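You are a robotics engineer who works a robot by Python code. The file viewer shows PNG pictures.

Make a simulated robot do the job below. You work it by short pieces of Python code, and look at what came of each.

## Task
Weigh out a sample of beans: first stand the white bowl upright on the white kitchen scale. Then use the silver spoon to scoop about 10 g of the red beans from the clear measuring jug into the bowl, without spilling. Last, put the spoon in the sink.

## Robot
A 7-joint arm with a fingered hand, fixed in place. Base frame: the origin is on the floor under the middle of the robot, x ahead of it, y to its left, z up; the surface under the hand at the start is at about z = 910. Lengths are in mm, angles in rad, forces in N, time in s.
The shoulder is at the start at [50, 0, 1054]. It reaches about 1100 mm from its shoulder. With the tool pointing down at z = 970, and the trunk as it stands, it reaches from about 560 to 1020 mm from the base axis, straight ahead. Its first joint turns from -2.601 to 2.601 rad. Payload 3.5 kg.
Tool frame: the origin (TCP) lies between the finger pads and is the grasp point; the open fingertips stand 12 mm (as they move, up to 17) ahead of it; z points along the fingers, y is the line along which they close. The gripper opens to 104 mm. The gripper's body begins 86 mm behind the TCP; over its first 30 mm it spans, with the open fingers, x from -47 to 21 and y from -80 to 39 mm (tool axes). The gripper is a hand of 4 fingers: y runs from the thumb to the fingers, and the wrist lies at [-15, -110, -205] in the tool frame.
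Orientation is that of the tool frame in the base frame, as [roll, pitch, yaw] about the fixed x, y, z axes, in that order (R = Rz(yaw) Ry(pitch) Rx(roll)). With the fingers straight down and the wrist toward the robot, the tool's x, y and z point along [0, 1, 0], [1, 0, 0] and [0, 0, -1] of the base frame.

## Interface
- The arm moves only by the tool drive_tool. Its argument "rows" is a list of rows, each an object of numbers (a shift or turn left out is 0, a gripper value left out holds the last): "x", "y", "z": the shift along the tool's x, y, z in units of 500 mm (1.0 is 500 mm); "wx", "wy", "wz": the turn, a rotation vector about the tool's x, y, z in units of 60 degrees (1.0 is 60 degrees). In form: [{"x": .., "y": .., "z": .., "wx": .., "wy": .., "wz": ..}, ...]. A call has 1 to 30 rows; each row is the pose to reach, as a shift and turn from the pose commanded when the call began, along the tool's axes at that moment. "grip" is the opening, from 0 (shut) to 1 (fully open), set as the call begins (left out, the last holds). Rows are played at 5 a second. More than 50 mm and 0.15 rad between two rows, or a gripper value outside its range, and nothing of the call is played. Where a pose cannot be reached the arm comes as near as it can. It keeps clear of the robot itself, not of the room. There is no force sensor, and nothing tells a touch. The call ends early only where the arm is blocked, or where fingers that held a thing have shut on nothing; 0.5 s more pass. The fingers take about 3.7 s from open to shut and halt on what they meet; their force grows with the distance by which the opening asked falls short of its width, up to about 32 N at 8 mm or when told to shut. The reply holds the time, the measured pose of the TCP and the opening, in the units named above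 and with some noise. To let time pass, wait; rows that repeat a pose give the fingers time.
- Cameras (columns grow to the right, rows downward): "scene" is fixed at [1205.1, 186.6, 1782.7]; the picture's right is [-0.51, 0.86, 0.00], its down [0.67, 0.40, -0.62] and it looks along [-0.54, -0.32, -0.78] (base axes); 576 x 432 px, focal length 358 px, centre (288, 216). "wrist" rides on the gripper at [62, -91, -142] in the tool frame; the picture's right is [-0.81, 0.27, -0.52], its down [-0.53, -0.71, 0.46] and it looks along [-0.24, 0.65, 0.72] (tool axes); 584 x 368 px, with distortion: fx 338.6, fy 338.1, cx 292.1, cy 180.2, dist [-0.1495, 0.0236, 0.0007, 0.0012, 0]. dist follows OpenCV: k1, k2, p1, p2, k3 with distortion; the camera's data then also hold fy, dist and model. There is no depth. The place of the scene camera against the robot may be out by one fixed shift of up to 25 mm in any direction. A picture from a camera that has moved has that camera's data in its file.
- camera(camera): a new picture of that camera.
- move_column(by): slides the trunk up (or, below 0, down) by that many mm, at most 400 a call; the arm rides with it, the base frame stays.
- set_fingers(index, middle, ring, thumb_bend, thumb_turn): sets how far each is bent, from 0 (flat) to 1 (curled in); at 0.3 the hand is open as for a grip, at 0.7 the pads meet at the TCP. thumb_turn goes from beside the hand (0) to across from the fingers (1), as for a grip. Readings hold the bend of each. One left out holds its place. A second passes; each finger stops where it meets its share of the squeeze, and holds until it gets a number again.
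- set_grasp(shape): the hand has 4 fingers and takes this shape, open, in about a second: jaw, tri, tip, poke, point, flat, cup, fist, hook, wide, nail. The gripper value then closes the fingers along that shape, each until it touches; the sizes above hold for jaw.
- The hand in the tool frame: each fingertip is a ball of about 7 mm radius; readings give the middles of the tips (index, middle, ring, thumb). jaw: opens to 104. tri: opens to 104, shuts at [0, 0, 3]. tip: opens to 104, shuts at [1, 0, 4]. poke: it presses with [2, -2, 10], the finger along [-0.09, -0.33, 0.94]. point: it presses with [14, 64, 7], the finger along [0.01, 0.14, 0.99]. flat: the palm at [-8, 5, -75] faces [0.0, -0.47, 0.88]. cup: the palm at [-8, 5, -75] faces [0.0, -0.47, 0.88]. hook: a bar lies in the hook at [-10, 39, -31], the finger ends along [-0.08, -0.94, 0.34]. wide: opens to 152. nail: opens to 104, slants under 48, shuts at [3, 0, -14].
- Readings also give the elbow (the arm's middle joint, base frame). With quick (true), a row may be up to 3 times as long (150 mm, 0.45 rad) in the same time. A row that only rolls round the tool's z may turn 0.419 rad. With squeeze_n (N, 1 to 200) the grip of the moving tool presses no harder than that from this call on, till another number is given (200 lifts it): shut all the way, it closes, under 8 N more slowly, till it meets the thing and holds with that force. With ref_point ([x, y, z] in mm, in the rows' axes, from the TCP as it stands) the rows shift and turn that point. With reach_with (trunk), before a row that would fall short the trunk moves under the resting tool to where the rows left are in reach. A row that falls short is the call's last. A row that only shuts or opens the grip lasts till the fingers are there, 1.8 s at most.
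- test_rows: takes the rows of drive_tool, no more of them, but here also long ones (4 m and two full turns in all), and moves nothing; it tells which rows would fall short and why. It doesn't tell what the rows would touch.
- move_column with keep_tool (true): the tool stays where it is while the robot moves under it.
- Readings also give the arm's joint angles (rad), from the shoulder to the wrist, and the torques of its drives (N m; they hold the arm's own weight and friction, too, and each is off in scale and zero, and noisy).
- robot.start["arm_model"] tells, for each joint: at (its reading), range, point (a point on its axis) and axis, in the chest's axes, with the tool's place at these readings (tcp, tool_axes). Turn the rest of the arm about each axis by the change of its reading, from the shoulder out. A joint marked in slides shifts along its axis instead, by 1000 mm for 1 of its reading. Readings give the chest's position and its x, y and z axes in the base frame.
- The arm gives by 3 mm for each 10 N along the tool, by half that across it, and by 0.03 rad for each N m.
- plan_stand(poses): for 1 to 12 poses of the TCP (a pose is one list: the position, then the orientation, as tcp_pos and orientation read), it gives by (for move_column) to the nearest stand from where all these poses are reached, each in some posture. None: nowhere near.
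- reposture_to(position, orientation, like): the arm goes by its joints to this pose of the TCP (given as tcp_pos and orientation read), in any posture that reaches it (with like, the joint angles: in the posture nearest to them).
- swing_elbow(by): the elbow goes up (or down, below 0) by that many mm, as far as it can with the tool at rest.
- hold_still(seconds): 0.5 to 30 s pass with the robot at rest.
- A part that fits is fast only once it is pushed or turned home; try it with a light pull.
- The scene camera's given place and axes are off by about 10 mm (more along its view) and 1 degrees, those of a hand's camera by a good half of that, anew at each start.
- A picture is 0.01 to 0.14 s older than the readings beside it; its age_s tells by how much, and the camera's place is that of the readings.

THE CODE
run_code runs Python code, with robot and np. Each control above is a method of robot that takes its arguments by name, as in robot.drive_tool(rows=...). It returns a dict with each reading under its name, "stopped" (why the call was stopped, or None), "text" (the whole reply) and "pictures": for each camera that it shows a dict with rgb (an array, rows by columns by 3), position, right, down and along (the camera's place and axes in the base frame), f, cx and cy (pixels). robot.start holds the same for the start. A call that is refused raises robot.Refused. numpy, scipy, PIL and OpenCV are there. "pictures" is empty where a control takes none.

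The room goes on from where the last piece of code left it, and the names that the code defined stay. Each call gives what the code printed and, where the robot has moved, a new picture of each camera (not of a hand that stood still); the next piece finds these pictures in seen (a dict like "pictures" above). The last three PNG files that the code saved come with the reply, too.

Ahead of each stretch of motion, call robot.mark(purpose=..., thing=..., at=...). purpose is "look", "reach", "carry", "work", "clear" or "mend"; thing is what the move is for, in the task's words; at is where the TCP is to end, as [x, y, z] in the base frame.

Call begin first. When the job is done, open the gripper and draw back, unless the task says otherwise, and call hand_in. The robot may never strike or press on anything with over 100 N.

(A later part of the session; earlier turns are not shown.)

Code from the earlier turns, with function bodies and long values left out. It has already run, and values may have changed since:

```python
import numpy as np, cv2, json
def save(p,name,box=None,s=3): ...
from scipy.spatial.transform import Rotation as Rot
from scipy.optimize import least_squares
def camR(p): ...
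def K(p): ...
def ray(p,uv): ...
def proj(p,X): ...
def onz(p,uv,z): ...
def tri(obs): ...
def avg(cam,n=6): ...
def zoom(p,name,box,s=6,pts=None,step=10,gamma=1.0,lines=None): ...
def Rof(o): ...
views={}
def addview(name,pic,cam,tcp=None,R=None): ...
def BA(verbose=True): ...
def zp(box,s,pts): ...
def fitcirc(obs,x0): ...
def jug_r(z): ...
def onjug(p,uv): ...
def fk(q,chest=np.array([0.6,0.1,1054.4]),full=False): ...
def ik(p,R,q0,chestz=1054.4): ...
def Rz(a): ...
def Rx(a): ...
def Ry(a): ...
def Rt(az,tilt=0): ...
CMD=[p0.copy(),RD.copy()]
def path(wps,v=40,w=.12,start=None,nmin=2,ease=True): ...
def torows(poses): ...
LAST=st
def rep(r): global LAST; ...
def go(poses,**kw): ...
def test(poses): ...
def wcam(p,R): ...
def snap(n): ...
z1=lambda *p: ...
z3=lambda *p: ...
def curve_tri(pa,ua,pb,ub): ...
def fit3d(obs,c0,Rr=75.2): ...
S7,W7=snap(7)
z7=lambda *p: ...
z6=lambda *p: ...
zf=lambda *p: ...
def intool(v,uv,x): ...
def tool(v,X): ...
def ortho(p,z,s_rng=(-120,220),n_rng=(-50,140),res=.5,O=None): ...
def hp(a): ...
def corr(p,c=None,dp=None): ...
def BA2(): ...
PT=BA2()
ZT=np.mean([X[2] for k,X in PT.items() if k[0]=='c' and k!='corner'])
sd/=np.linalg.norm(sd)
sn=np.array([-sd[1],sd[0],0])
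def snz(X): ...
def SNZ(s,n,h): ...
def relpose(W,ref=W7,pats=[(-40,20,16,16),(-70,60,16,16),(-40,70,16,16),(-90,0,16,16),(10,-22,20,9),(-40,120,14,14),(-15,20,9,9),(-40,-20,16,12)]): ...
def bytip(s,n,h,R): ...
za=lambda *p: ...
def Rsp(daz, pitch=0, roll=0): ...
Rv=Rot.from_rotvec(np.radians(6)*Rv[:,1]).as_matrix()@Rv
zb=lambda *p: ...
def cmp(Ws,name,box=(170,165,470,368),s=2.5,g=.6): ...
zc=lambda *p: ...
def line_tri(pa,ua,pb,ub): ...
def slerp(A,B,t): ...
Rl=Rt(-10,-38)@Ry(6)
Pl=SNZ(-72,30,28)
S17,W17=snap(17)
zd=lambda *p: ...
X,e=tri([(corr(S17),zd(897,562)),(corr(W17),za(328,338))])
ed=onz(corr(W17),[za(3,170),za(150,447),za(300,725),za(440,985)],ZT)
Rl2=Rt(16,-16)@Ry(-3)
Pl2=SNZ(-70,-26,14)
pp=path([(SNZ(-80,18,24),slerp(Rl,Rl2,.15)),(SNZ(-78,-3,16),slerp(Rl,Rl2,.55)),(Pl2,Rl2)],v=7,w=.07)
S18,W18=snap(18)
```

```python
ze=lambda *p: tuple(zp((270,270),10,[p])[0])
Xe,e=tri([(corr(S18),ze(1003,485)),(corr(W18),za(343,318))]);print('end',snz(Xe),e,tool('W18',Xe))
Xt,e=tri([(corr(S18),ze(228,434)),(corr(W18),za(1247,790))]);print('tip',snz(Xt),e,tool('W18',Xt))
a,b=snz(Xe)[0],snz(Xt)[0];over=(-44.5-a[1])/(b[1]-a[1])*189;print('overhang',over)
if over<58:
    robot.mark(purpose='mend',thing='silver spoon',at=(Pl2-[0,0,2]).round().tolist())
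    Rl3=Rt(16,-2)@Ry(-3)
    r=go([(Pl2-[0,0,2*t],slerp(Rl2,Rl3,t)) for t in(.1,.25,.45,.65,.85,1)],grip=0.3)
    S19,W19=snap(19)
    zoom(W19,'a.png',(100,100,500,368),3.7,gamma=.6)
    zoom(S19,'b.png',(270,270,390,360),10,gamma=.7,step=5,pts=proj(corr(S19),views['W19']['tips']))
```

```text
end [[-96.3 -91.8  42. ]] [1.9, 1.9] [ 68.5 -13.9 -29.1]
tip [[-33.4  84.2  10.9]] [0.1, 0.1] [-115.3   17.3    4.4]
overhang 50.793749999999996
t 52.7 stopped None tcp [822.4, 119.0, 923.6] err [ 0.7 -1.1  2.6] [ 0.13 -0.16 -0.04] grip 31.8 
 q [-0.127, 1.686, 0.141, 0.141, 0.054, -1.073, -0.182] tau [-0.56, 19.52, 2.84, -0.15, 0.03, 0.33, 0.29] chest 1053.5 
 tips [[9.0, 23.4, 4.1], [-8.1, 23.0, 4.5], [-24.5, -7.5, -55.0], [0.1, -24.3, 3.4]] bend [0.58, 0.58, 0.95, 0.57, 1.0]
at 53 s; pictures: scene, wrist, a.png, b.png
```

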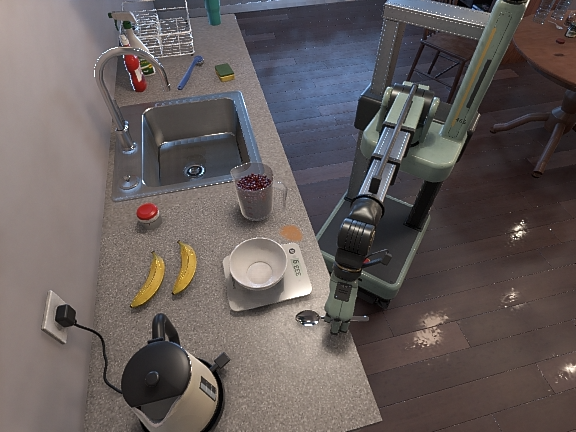

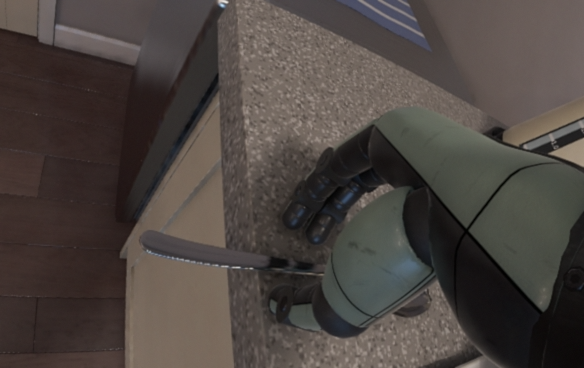

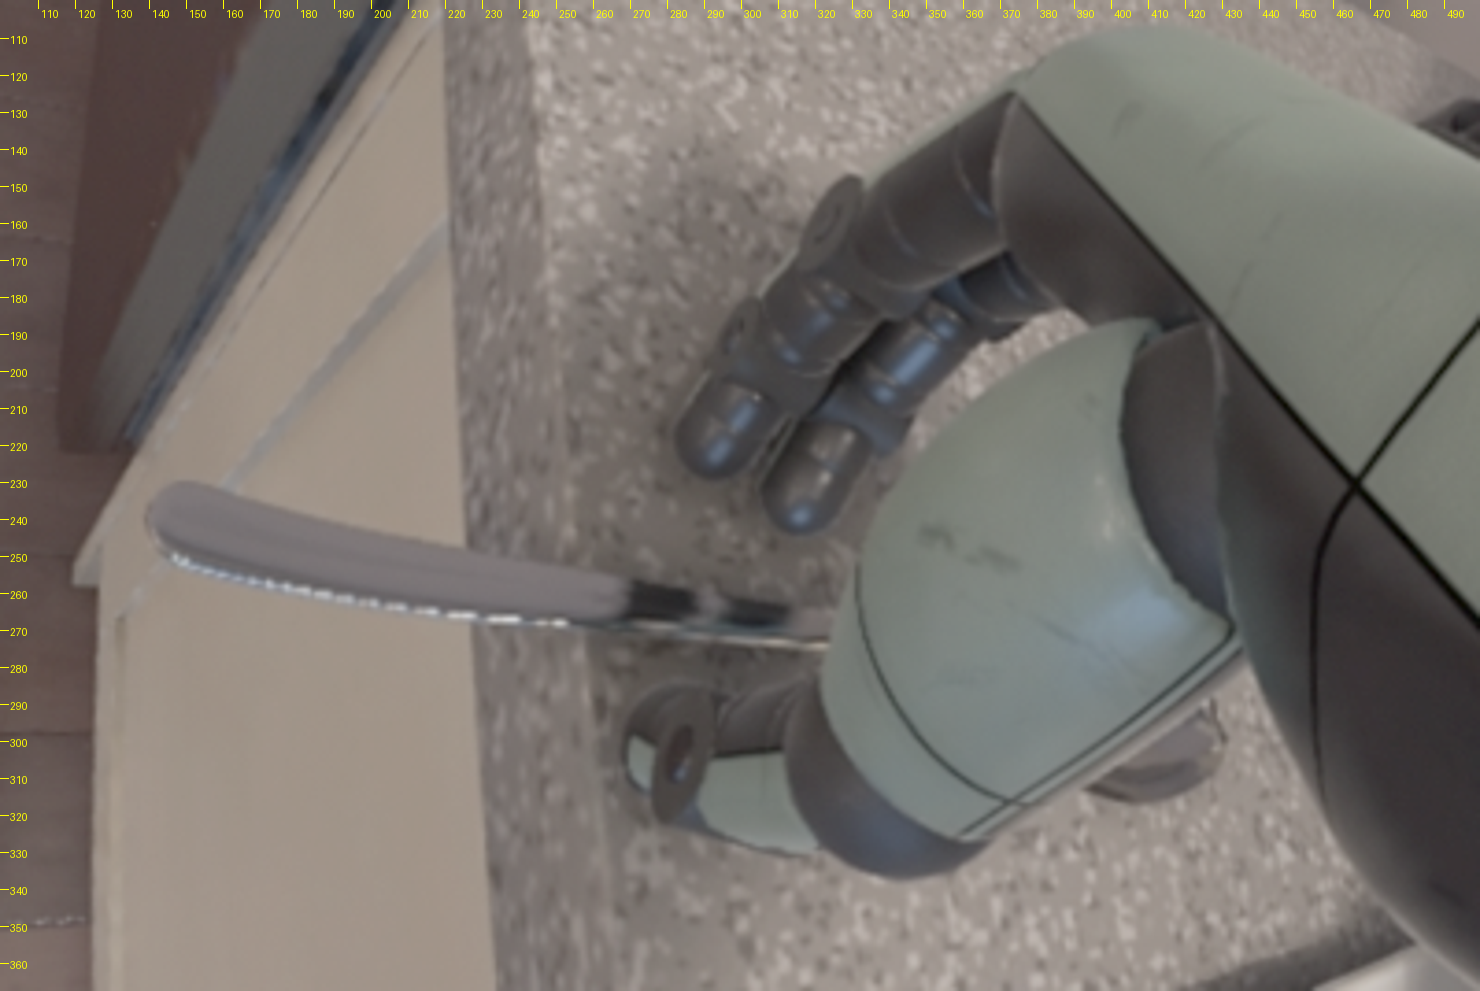

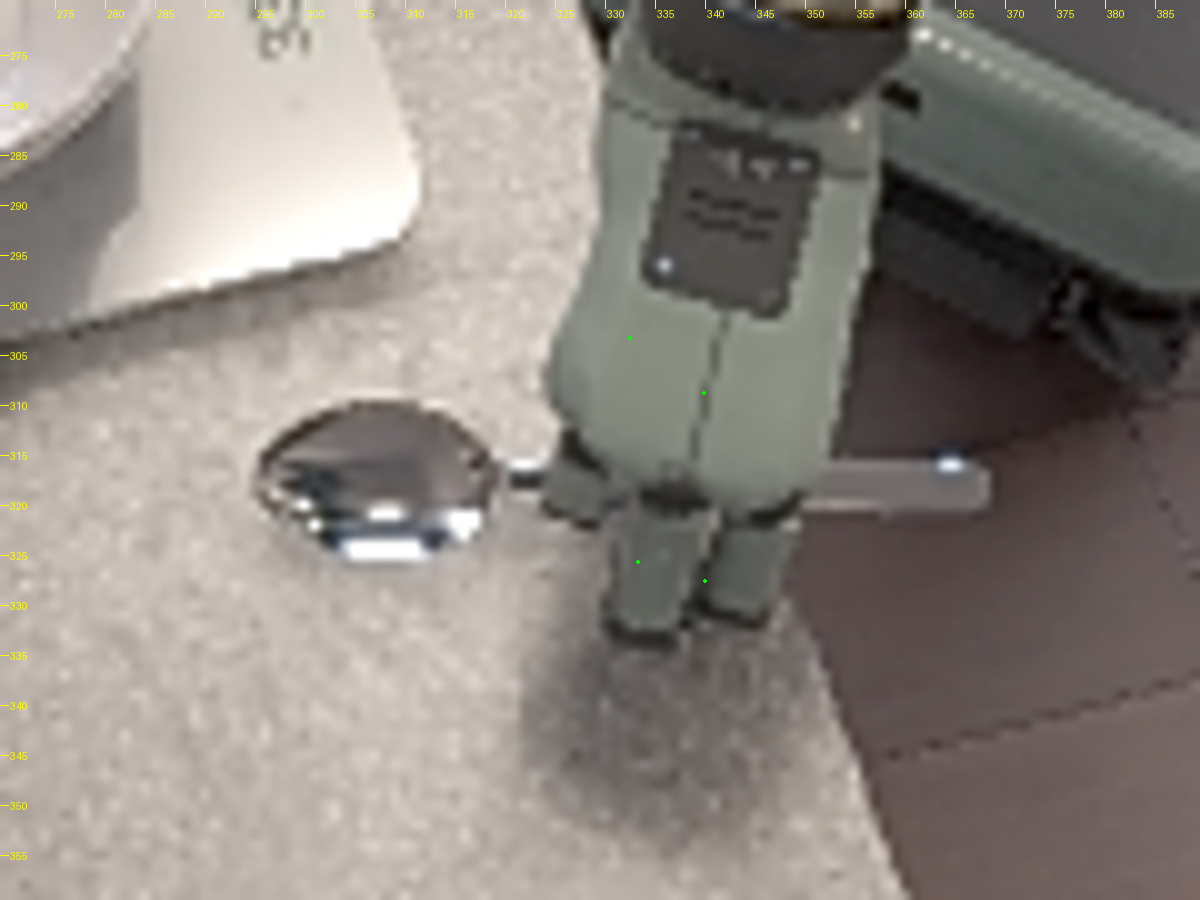

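```python
print(relpose(W19))
Xe,e=tri([(corr(S19),ze(992,487)),(corr(W19),za(145,515))]);print('end',snz(Xe),e)
Xt,e=tri([(corr(S19),ze(250,472)),(corr(W19),za(1227,735))]);print('tip',snz(Xt),e)
for h in(-4,-2,0): print(h,snz(onz(corr(S19),ze(992,487),ZT+h)),snz(onz(corr(W19),za(145,515),ZT+h)))
print(snz(onz(corr(S19),ze(250,472),ZT+14.5)),snz(onz(corr(W19),za(1227,735),ZT+14.5)),snz(onz(corr(W19),za(580,598),ZT+1.3)),snz(onz(corr(W19),[za(535,100),za(600,850)],ZT)))
d3=Xt-Xe;daz=np.degrees(np.arctan2(d3[1],d3[0]));print(daz,np.linalg.norm(d3))
def Rq(daz,pitch=0,roll=0):
    # spoon along tool +x toward azimuth daz, hollow toward tool -y; pitch>0 tip down; roll>0 turns tool z upward
    return Rz(daz)@Ry(pitch)@Rx(roll)@np.array([[1,0,0],[0,0,-1],[0,1,0.]]).T
Rk=Rq(daz,-7);Pk=Xe+Rk@[26,3,-3.2]
Pa=Pk+Rk@[-25,0,-45]+[0,0,5]
qa,e=ik(Pa,Rk,[-.1,1.5,.05,.05,-2.6,.8,-.6]);print(Pk,snz(Pk),qa,e)
Pu=SNZ(-50,-70,90);qu,e=ik(Pu,CMD[1],LAST['joint angles'])
for t in np.linspace(0,1,11):
    a,b=fk(qu+(qa-qu)*t);print(round(t,1),snz(a)[0],'cam',snz(a+b@[69,-90,-146])[0],'wr',snz(a+b@[-15,-110,-205])[0])
for daz_,pt,tip in[(-120,0,[598,-305,1065]),(-120,25,[598,-305,998]),(-120,60,[630,-250,990]),(-35,0,[665,-291,1065]),(-35,25,[665,-291,998]),(-35,60,[612,-255,990]),(-80,0,[830,-140,1010]),(-80,60,[826,-111,955]),(-40,0,[850,-130,1010]),(-40,60,[826,-111,955])]:
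    R=Rq(daz_,pt);p=np.array(tip)-R@[163,10,3];q,e=ik(p,R,[.5,1.6,.05,.05,-2.2,1,-.5]);print(daz_,pt,p.round(),q,e,(p+R@[-15,-110,-205]).round(),(p+R@[69,-90,-146]).round())
```

```text
(1, array([-1.3, -0.1, -0.1]), array([-0.,  0., -0.]), np.float64(4.112511863049753e-17))
end [[ -78.9 -105.1   -7.1]] [1.3, 1.3]
tip [[-44.4  81.7  14.8]] [1.3, 1.3]
-4 [[ -80.8 -105.2   -4. ]] [[ -77.2 -104.6   -4. ]]
-2 [[ -81.5 -104.5   -2. ]] [[ -76.6 -104.9   -2. ]]
0 [[ -82.2 -103.9    0. ]] [[ -76.  -105.2    0. ]]
[[-45.7  81.3  14.5]] [[-43.3  83.1  14.5]] [[-68.9 -44.6   1.3]] [[-155.6  -47.8    0. ]
 [ -34.1  -43.2    0. ]]
-57.595761372736185 191.197331622115
[785.816 160.386 902.137] [[-71.  -79.9  -6.9]] [-0.143  1.485  0.051  0.051 -2.685  0.632 -0.733] 0.0
0.0 [-50. -70.  90.] cam [  -8.8 -176.7  235.2] wr [  43.6 -112.7  299.2]
0.1 [-31.3  -7.7  87.7] cam [   4.6 -156.3  191.7] wr [  53.1 -117.   275.5]
0.2 [-14.9  40.1 104.4] cam [  23.1 -133.1  156.8] wr [  63.3 -121.9  252.7]
0.3 [ -6.7  68.1 132.5] cam [  44.5 -109.6  132. ] wr [  74.2 -127.3  230.7]
0.4 [ -9.5  74.2 162. ] cam [ 66.  -88.5 117.1] wr [  85.6 -133.3  209.6]
0.5 [-22.6  60.  182.4] cam [ 85.2 -72.  110.6] wr [  97.7 -139.7  189.3]
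0.6 [-41.6  29.8 185.1] cam [100.1 -61.8 109.5] wr [ 110.2 -146.5  170. ]
0.7 [-59.5  -9.7 165.3] cam [110.1 -58.6 110.3] wr [ 123.3 -153.7  151.6]
0.8 [-68.2 -51.  123. ] cam [115.8 -61.9 109.4] wr [ 136.8 -161.4  134.2]
0.9 [-60.4 -87.   63.2] cam [119.2 -70.6 104. ] wr [ 150.8 -169.3  117.8]
1.0 [ -31.3 -112.5   -4.9] cam [122.7 -82.5  92.8] wr [ 165.1 -177.6  102.4]
-120 0 [ 677. -162. 1075.] [ 0.362  1.821  0.025  0.025 -2.862  0.861 -0.101] 111.0 [ 507.  -47. 1185.] [ 516. -149. 1165.]
-120 25 [ 667. -179. 1076.] [ 0.333  1.843  0.024  0.024 -2.862  0.852  0.276] 36.1 [ 473. -105. 1182.] [ 490. -193. 1128.]
-120 60 [ 664. -185. 1136.] [ 0.386  1.912  0.024  0.024 -2.522  0.778  0.528] 0.0 [ 442. -159. 1204.] [ 481. -210. 1121.]
-35 0 [ 530. -200. 1075.] [ 0.801  1.826  0.059  0.059 -2.177  1.873 -1.475] 0.0 [ 400. -359. 1185.] [ 503. -359. 1165.]
-35 25 [ 546. -211. 1076.] [ 0.768  1.785  0.083  0.083 -2.111  2.007 -1.113] 23.9 [ 455. -398. 1182.] [ 544. -388. 1128.]
-35 60 [ 551. -216. 1136.] [ 0.728  1.798  0.092  0.092 -1.781  2.007 -0.397] 99.8 [ 505. -434. 1204.] [ 559. -400. 1121.]
-80 0 [ 799.   20. 1020.] [ 0.025  1.704  0.074  0.074 -2.862  0.8   -0.319] 12.8 [ 594.   -1. 1130.] [ 667.  -73. 1110.]
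-80 60 [ 810.  -40. 1101.] [ 0.276  1.761  0.103  0.103 -2.015  1.131 -0.056] 0.0 [ 624. -162. 1169.] [ 686. -176. 1086.]
-40 0 [ 723.  -28. 1020.] [ 0.32   1.706  0.081  0.081 -2.279  1.358 -1.229] 0.0 [ 580. -175. 1130.] [ 682. -184. 1110.]
-40 60 [ 768.  -66. 1101.] [ 0.406  1.731  0.16   0.16  -1.842  1.889 -0.36 ] 0.0 [ 704. -280. 1169.] [ 761. -251. 1086.]
at 53 s; pictures: none, as the robot has not moved
```

```python
robot.mark(purpose='mend',thing='silver spoon',at=Pk.round().tolist())
Pu=SNZ(-58,-55,70)
r=go(path([(CMD[0]+[0,0,22],CMD[1]),(Pu,CMD[1])],v=20))
r=robot.reposture_to(position=Pa.tolist(),orientation=Rot.from_matrix(Rk).as_euler('xyz').tolist(),like=qa.tolist())
CMD[0],CMD[1]=Pa.copy(),Rk.copy();rep(r)
S20,W20=snap(20)
zoom(W20,'a.png',(0,0,400,368),3.2,gamma=.7,pts=proj(corr(W20),np.r_[[Xe,Xt],views['W20']['tips']]))
zoom(S20,'b.png',(285,265,405,345),10,gamma=.7,step=5,pts=proj(corr(S20),np.r_[[Xe,Xt],views['W20']['tips']]))
```

```text
t 54.4 stopped None tcp [794.7, 133.3, 980.9] err [1.5 0.1 1.9] [-0.09 -0.05  0.07] grip 31.4 
 q [-0.154, 1.777, 0.134, 0.134, 0.033, -1.164, -0.148] tau [0.53, 21.62, 7.81, 2.95, 0.14, 0.69, 0.07] chest 1053.5 
 tips [[8.9, 22.2, 3.2], [-8.1, 23.0, 4.5], [-24.5, -7.5, -55.0], [0.1, -24.3, 3.4]] bend [0.58, 0.58, 0.95, 0.58, 1.0]
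t 57.9 stopped None tcp [733.0, 157.5, 903.6] err [-1.5  0.3 -0.5] [-0.08 -0.17  0.26] grip 31.4 
 q [-0.141, 1.485, 0.051, 0.051, -2.683, 0.632, -0.738] tau [0.13, 16.38, -4.64, -2.94, 0.33, -0.74, 0.15] chest 1053.5 
 tips [[8.9, 22.2, 3.2], [-9.2, 23.3, 4.4], [-24.5, -7.5, -55.0], [0.1, -24.3, 3.4]] bend [0.58, 0.58, 0.95, 0.58, 1.0]
at 58 s; pictures: scene, wrist, a.png, b.png
```

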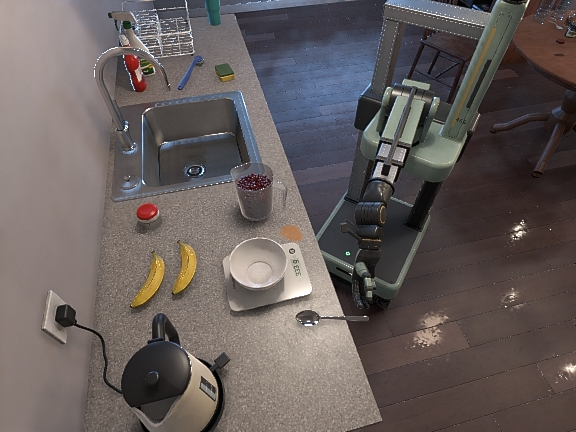

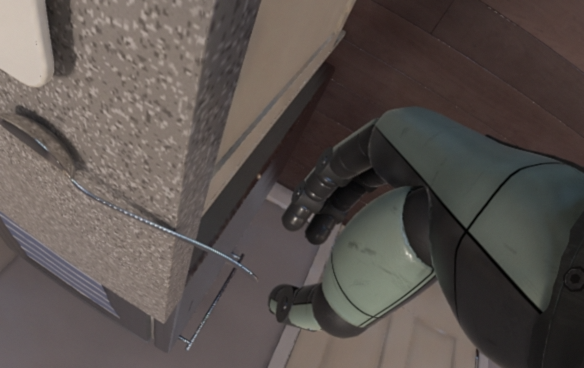

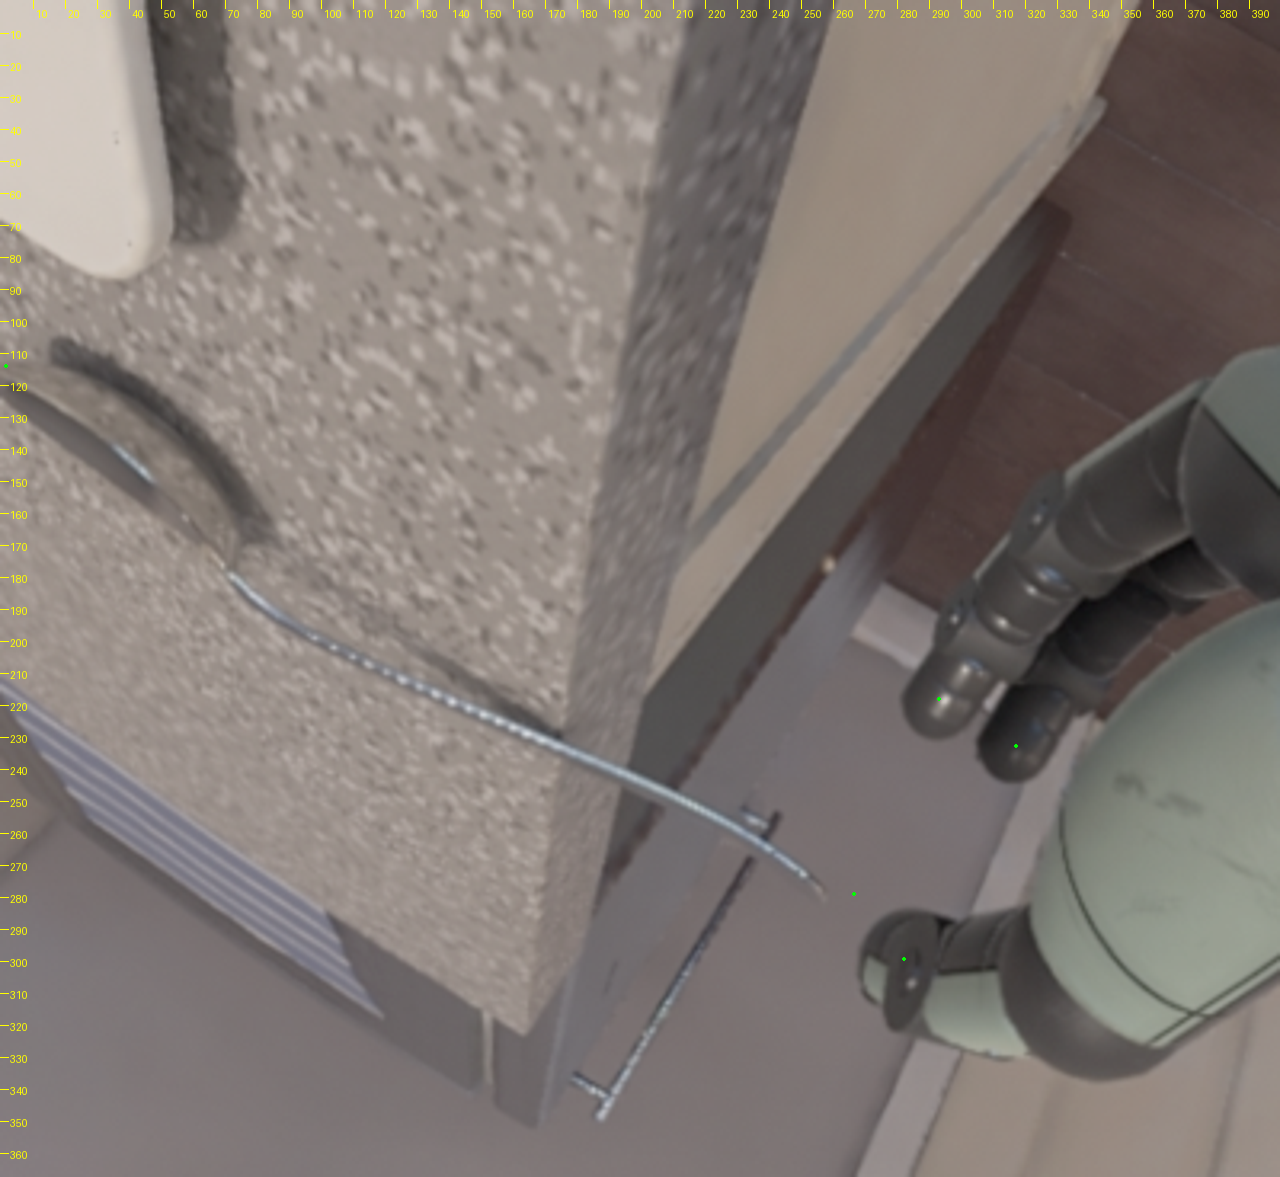

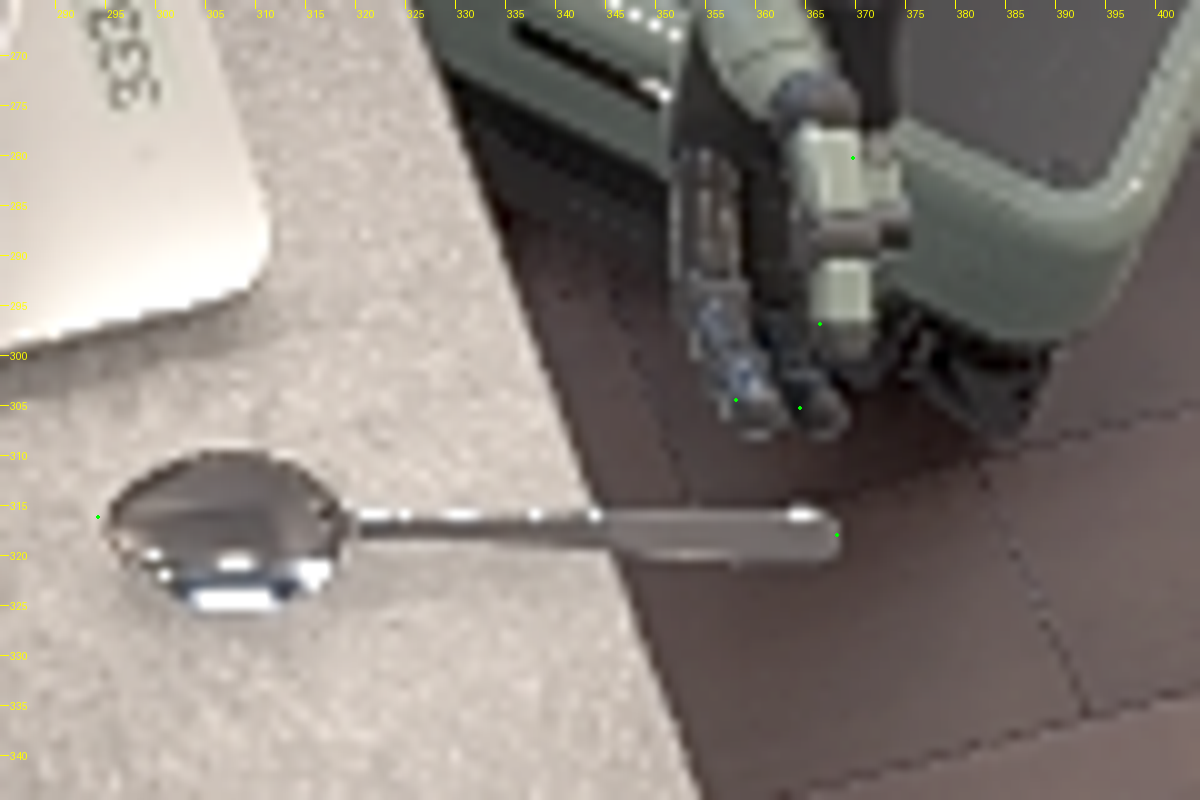

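```python
def patches(W,pats,ref=W7,rng=24):
    a,XX=ortho(ref,ZT,s_rng=(-140,240),n_rng=(-70,160));Ha=hp(a);Hb=hp(ortho(W,ZT,s_rng=(-140,240),n_rng=(-70,160))[0]);out=[]
    for s,n,hs,hn in pats:
        i=int((n+70)*2);j=int((s+140)*2);a=int(hn*2);b=int(hs*2);t=Ha[i-a:i+a+1,j-b:j+b+1]
        m=cv2.matchTemplate(Hb[i-a-rng:i+a+rng+1,j-b-rng:j+b+rng+1],t,cv2.TM_CCOEFF_NORMED);m=cv2.resize(m,None,fx=5,fy=5,interpolation=cv2.INTER_CUBIC)
        y,x=np.unravel_index(m.argmax(),m.shape);ds=((x-2)/5-rng)/2;dn=((y-2)/5-rng)/2
        print((s,n),round(float(m.max()),2),round(ds,1),round(dn,1),end='; ')
        if m.max()>.6: out.append((XX[i,j],proj(corr(W),XX[i,j]+ds*sd+dn*sn),.4))
    print();return out
def truepose(n,wobs,sobs):
    v=views['W%d'%n];W=v['pic'];S=corr(views['S%d'%n]['pic']);c0=corr(W,None,np.zeros(6))['position']
    def dpof(x): return np.r_[x[:3]+(Rot.from_rotvec(x[3:]).as_matrix()-np.eye(3))@(c0-v['tcp']),x[3:]]
    def res(x):
        q=corr(W,None,dpof(x));R=Rot.from_rotvec(x[3:]).as_matrix()@v['R']
        return np.concatenate([x[:3]/8,x[3:]/.02]+[(proj(q,X)-u)/s for X,u,s in wobs]+[(proj(S,v['tcp']+x[:3]+R@np.array(t))-u)/.5 for t,u in sobs])
    o=least_squares(res,np.zeros(6),x_scale='jac');W['dp']=dpof(o.x)
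    v['ttcp']=v['tcp']+o.x[:3];v['tR']=Rot.from_rotvec(o.x[3:]).as_matrix()@v['R']
    print('offset',o.x[:3],np.degrees(o.x[3:]),'res',o.fun[6:].round(1));return v['ttcp'],v['tR']
zg=lambda *p: tuple(zp((285,265),10,[p])[0]);zh=lambda *p: tuple(zp((0,0),3.2,[p])[0])
ob=patches(W20,[(10,-22,20,9),(50,-25,18,7),(-15,-15,14,14),(-15,15,9,9),(-90,0,16,16)])
ft=LAST['fingertips']
tp,tR=truepose(20,ob+[(PT['corner'],zh(525,1033),1.5)],[(ft[0],zg(757,410)),(ft[1],zg(821,413)),(ft[3],zg(843,335))])
print('true-cmd',tp-CMD[0],np.degrees(Rot.from_matrix(tR@CMD[1].T).as_rotvec()))
Xe2,e=tri([(corr(S20),zg(843,537)),(corr(W20),zh(828,898))]);print(snz(Xe2),e)
pts=[zh(*p) for p in[(800,874),(760,842),(700,812),(640,782),(560,745),(480,714),(400,682),(320,644),(260,606),(232,575)]]
L=line_tri(W20,pts,S20,[zg(380,523),zg(800,535)]);print(snz(L));print(((L-tp)@tR).round(1))
L19=line_tri(W20,pts[1:6],W19,[za(300,551),za(580,598)]);print(snz(L19))
```

```text
(10, -22) 0.98 -2.8 5.7; (50, -25) 0.71 -1.9 5.7; (-15, -15) 0.97 -3.6 5.8; (-15, 15) 0.99 -3.7 6.8; (-90, 0) 0.62 -5.6 6.1; 
offset [-2.006  3.22  -2.471] [ 0.232 -0.049 -0.035] res [-0.1  0.5 -0.  -0.8 -0.2 -0.1 -0.2  0.   0.1 -0.3  0.5  0.2 -1.7 -1.2 -1.6 -0.1 -2.2 -1.4]
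true-cmd [-0.565 -0.13  -1.404] [-0.058 -0.288  0.051]
[[ -80.3 -105.3   -5.8]] [0.7, 0.7]
[[-77.7 -97.2  -6.1]
 [-75.2 -87.   -6.4]
 [-73.  -73.9  -4.1]
 [-70.9 -61.2  -1.9]
 [-68.5 -45.    1.5]
 [-66.7 -29.8   5.7]
 [-64.9 -14.8   9.8]
 [-62.7   0.7  13.2]
 [-60.3  13.2  14.7]
 [-58.1  20.5  13.7]]
[[  6.8   0.8  49. ]
 [ 17.2   2.4  48.3]
 [ 30.6   1.8  48.5]
 [ 43.7   1.2  48.8]
 [ 60.4  -0.1  49.4]
 [ 76.1  -2.4  50.4]
 [ 91.5  -4.5  51.3]
 [107.4  -6.   51.9]
 [120.3  -5.8  51.9]
 [127.6  -3.9  51. ]]
[[-75.3 -87.   -6.5]
 [-73.4 -73.9  -4.3]
 [-71.5 -61.1  -2.2]
 [-68.9 -44.9   1.3]
 [-66.  -30.    6. ]]
at 58 s; pictures: none, as the robot has not moved
```

```python
Pk=Pa+Rk@[29,3.5,44.7];Rk2=Rq(daz+.5,-9.5)
robot.mark(purpose='reach',thing='silver spoon',at=Pk.round().tolist())
r=go(path([(Pk,Rk2)],v=12),grip=0.17,squeeze_n=20)
S21,W21=snap(21)
zoom(W21,'a.png',(60,60,400,368),3.8,gamma=.6,pts=proj(corr(W21),views['W21']['tips']))
zoom(S21,'b.png',(325,285,385,335),18,gamma=.6,step=5,pts=proj(corr(S21),views['W21']['tips']))
ob=patches(W21,[(10,-22,20,9),(-15,-15,14,14),(-15,15,9,9),(-100,10,16,16),(-25,-25,12,12)])
tp1,tR1=truepose(21,ob,[]);print(((L-tp1)@tR1).round(1)[:5])
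```

```text
t 59.7 stopped None tcp [787.6, 157.9, 902.7] err [-0.3  1.4 -1.5] [0.08 0.07 0.03] grip 17.2 
 q [-0.131, 1.491, 0.077, 0.077, -2.691, 0.63, -0.771] tau [-0.05, 17.9, -4.11, -3.08, 0.4, -0.84, 0.26] chest 1053.5 
 tips [[9.1, 15.7, 4.1], [-8.0, 16.1, 3.2], [-25.0, -7.5, -56.3], [-0.4, -17.0, 2.5]] bend [0.63, 0.63, 0.95, 0.63, 1.0]
(10, -22) 0.97 -1.7 4.3; (-15, -15) 0.96 -2.6 4.4; (-15, 15) 0.98 -2.7 5.5; (-100, 10) 0.4 -5.8 5.2; (-25, -25) 0.98 -2.8 4.2; 
offset [-1.825  2.833 -2.719] [ 0.086  0.176 -0.092] res [ 0.   0.1 -0.3 -0.5  0.1  0.1  0.2  0.2]
[[-21.1  -4.3   3.9]
 [-10.9  -2.4   3.2]
 [  2.6  -2.5   3.3]
 [ 15.7  -2.6   3.4]
 [ 32.4  -3.3   3.8]]
at 60 s; pictures: scene, wrist, a.png, b.png
```

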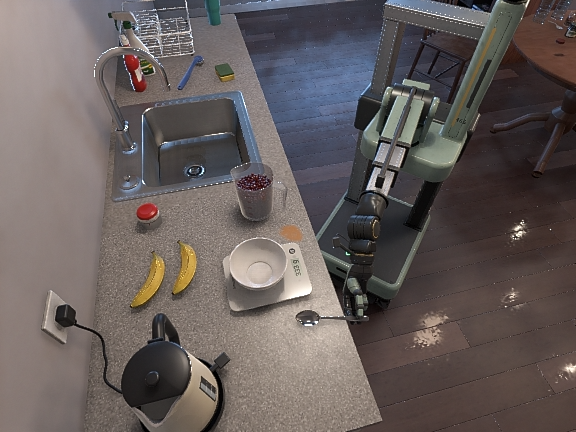

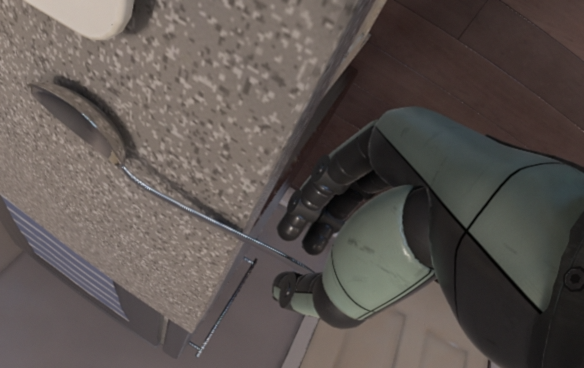

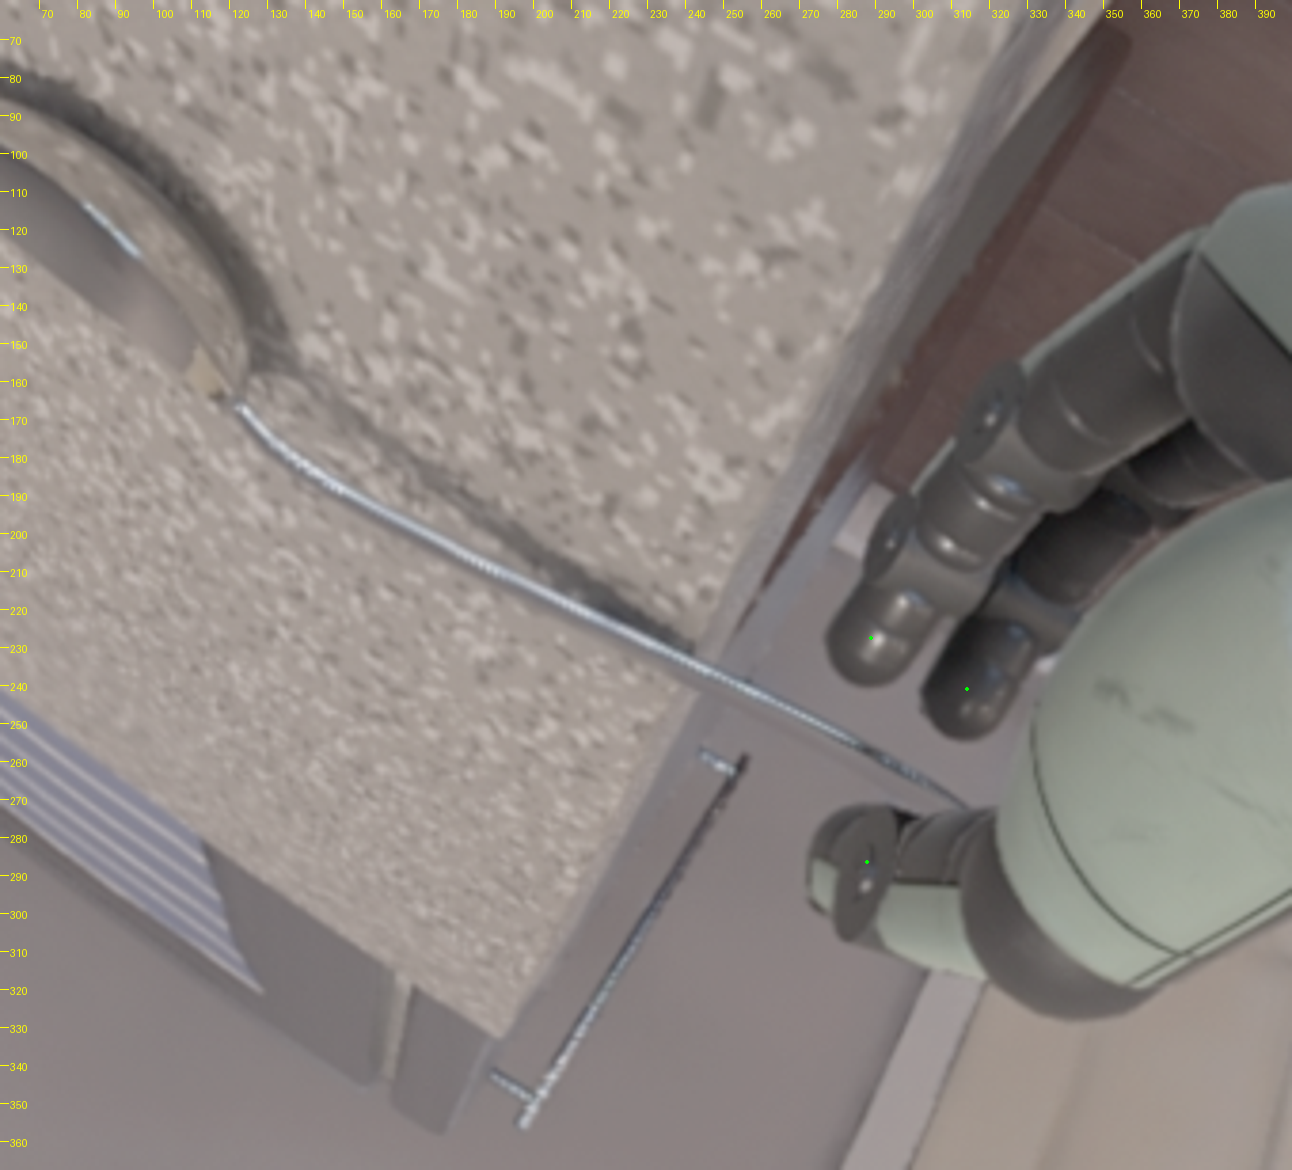

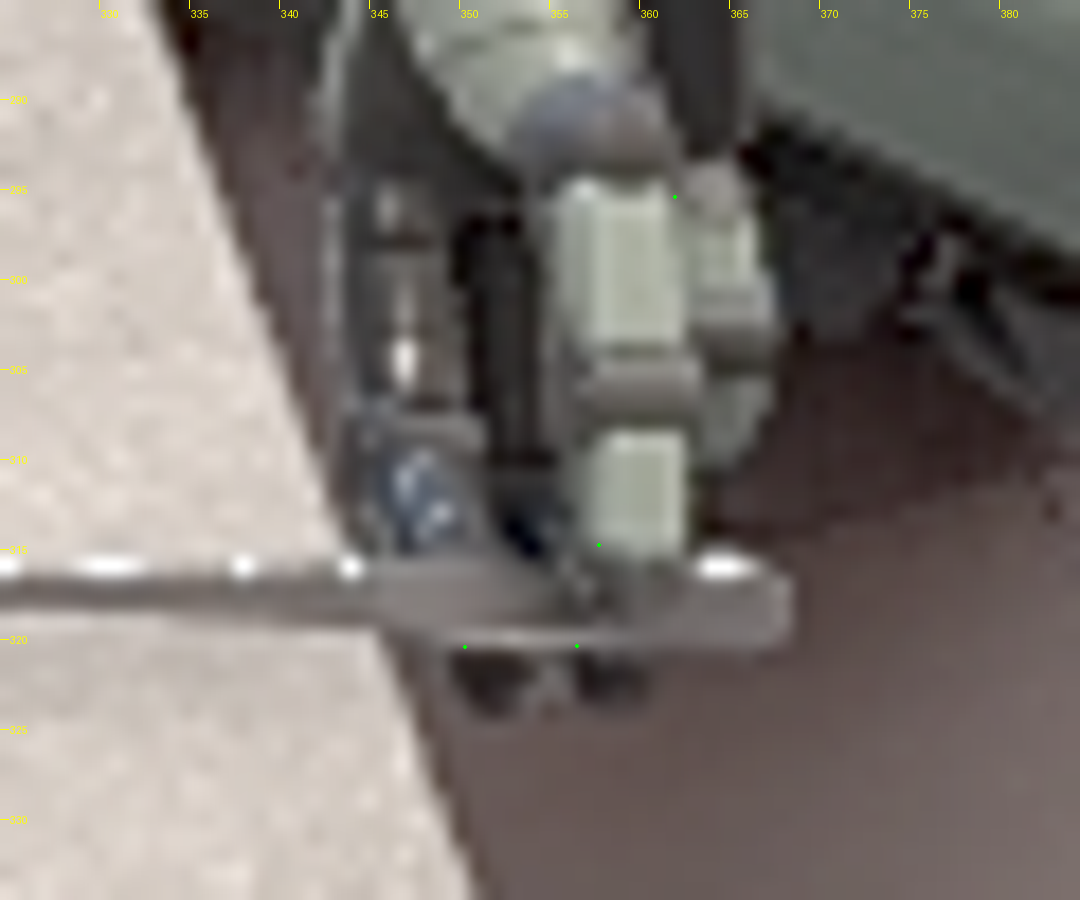

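```python
r=go([tuple(CMD)],grip=0,squeeze_n=16)
S22,W22=snap(22)
zoom(W22,'a.png',(10,60,400,368),3.5,gamma=.6,pts=proj(corr(W22),views['W22']['tips']))
zoom(S22,'b.png',(285,285,385,335),12,gamma=.6,step=5)
```

```text
t 61.3 stopped None tcp [787.4, 157.9, 902.7] err [-0.5  1.4 -1.5] [0.13 0.1  0.14] grip 0.0 
 q [-0.131, 1.491, 0.077, 0.077, -2.691, 0.63, -0.771] tau [-0.32, 19.05, -3.68, -3.12, 0.21, -0.83, 0.16] chest 1053.5 
 tips [[7.8, 3.0, 4.6], [-9.1, 3.9, 2.6], [-24.4, -7.6, -60.3], [0.1, -8.8, 2.5]] bend [0.69, 0.71, 0.99, 0.69, 1.0]
at 61 s; pictures: scene, wrist, a.png, b.png
```

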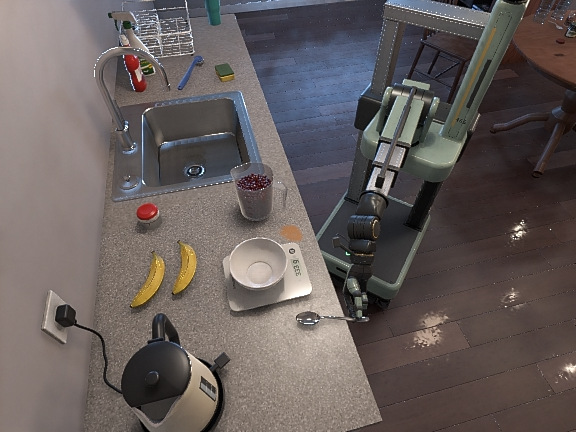

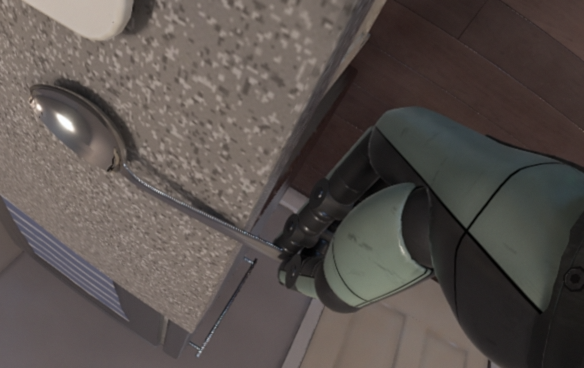

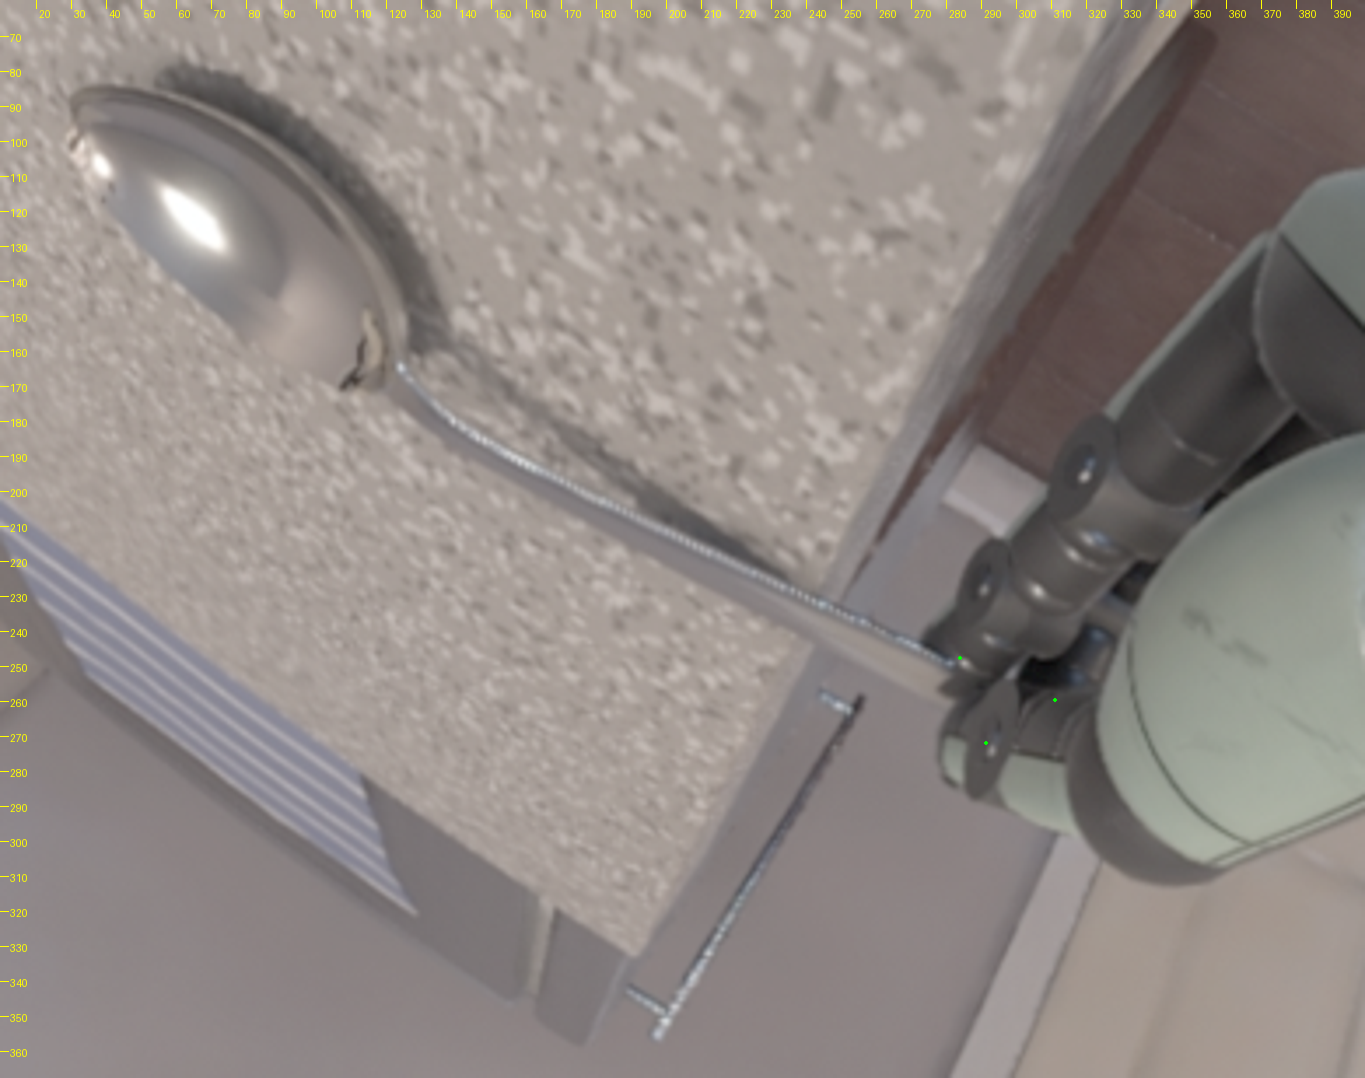

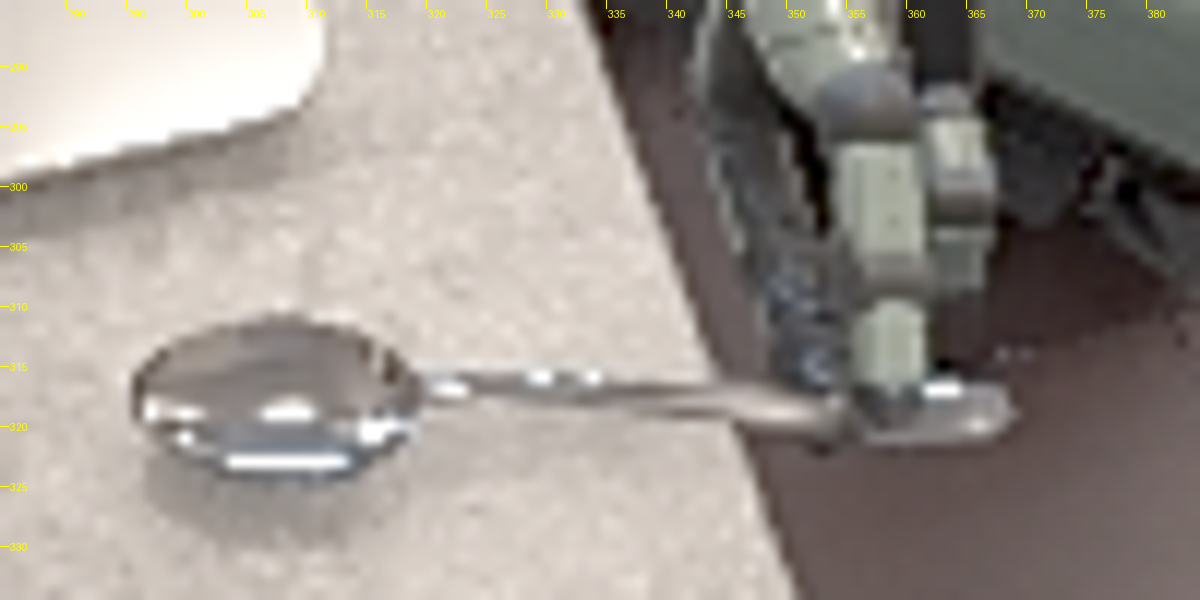

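```python
robot.mark(purpose='carry',thing='silver spoon',at=[575,-180,1190])
r=go(path([(Pk+[0,0,22]+8*sn,Rk2)],v=7))
S23,W23=snap(23)
zoom(W23,'a.png',(10,60,400,368),3.5,gamma=.6,pts=proj(corr(W23),views['W23']['tips']))
zoom(S23,'b.png',(285,285,385,335),12,gamma=.6,step=5)
```

```text
t 63.0 stopped None tcp [792.7, 151.1, 925.5] err [-0.7  0.4 -0.7] [0.18 0.13 0.08] grip 0.0 
 q [-0.119, 1.534, 0.079, 0.079, -2.702, 0.675, -0.761] tau [-0.48, 18.86, -1.69, -1.18, 0.32, -0.94, 0.09] chest 1053.5 
 tips [[7.7, 3.4, 5.0], [-9.1, 3.9, 2.6], [-25.2, -4.4, -65.1], [0.0, -8.6, 2.6]] bend [0.68, 0.71, 1.0, 0.69, 1.0]
at 63 s; pictures: scene, wrist, a.png, b.png
```

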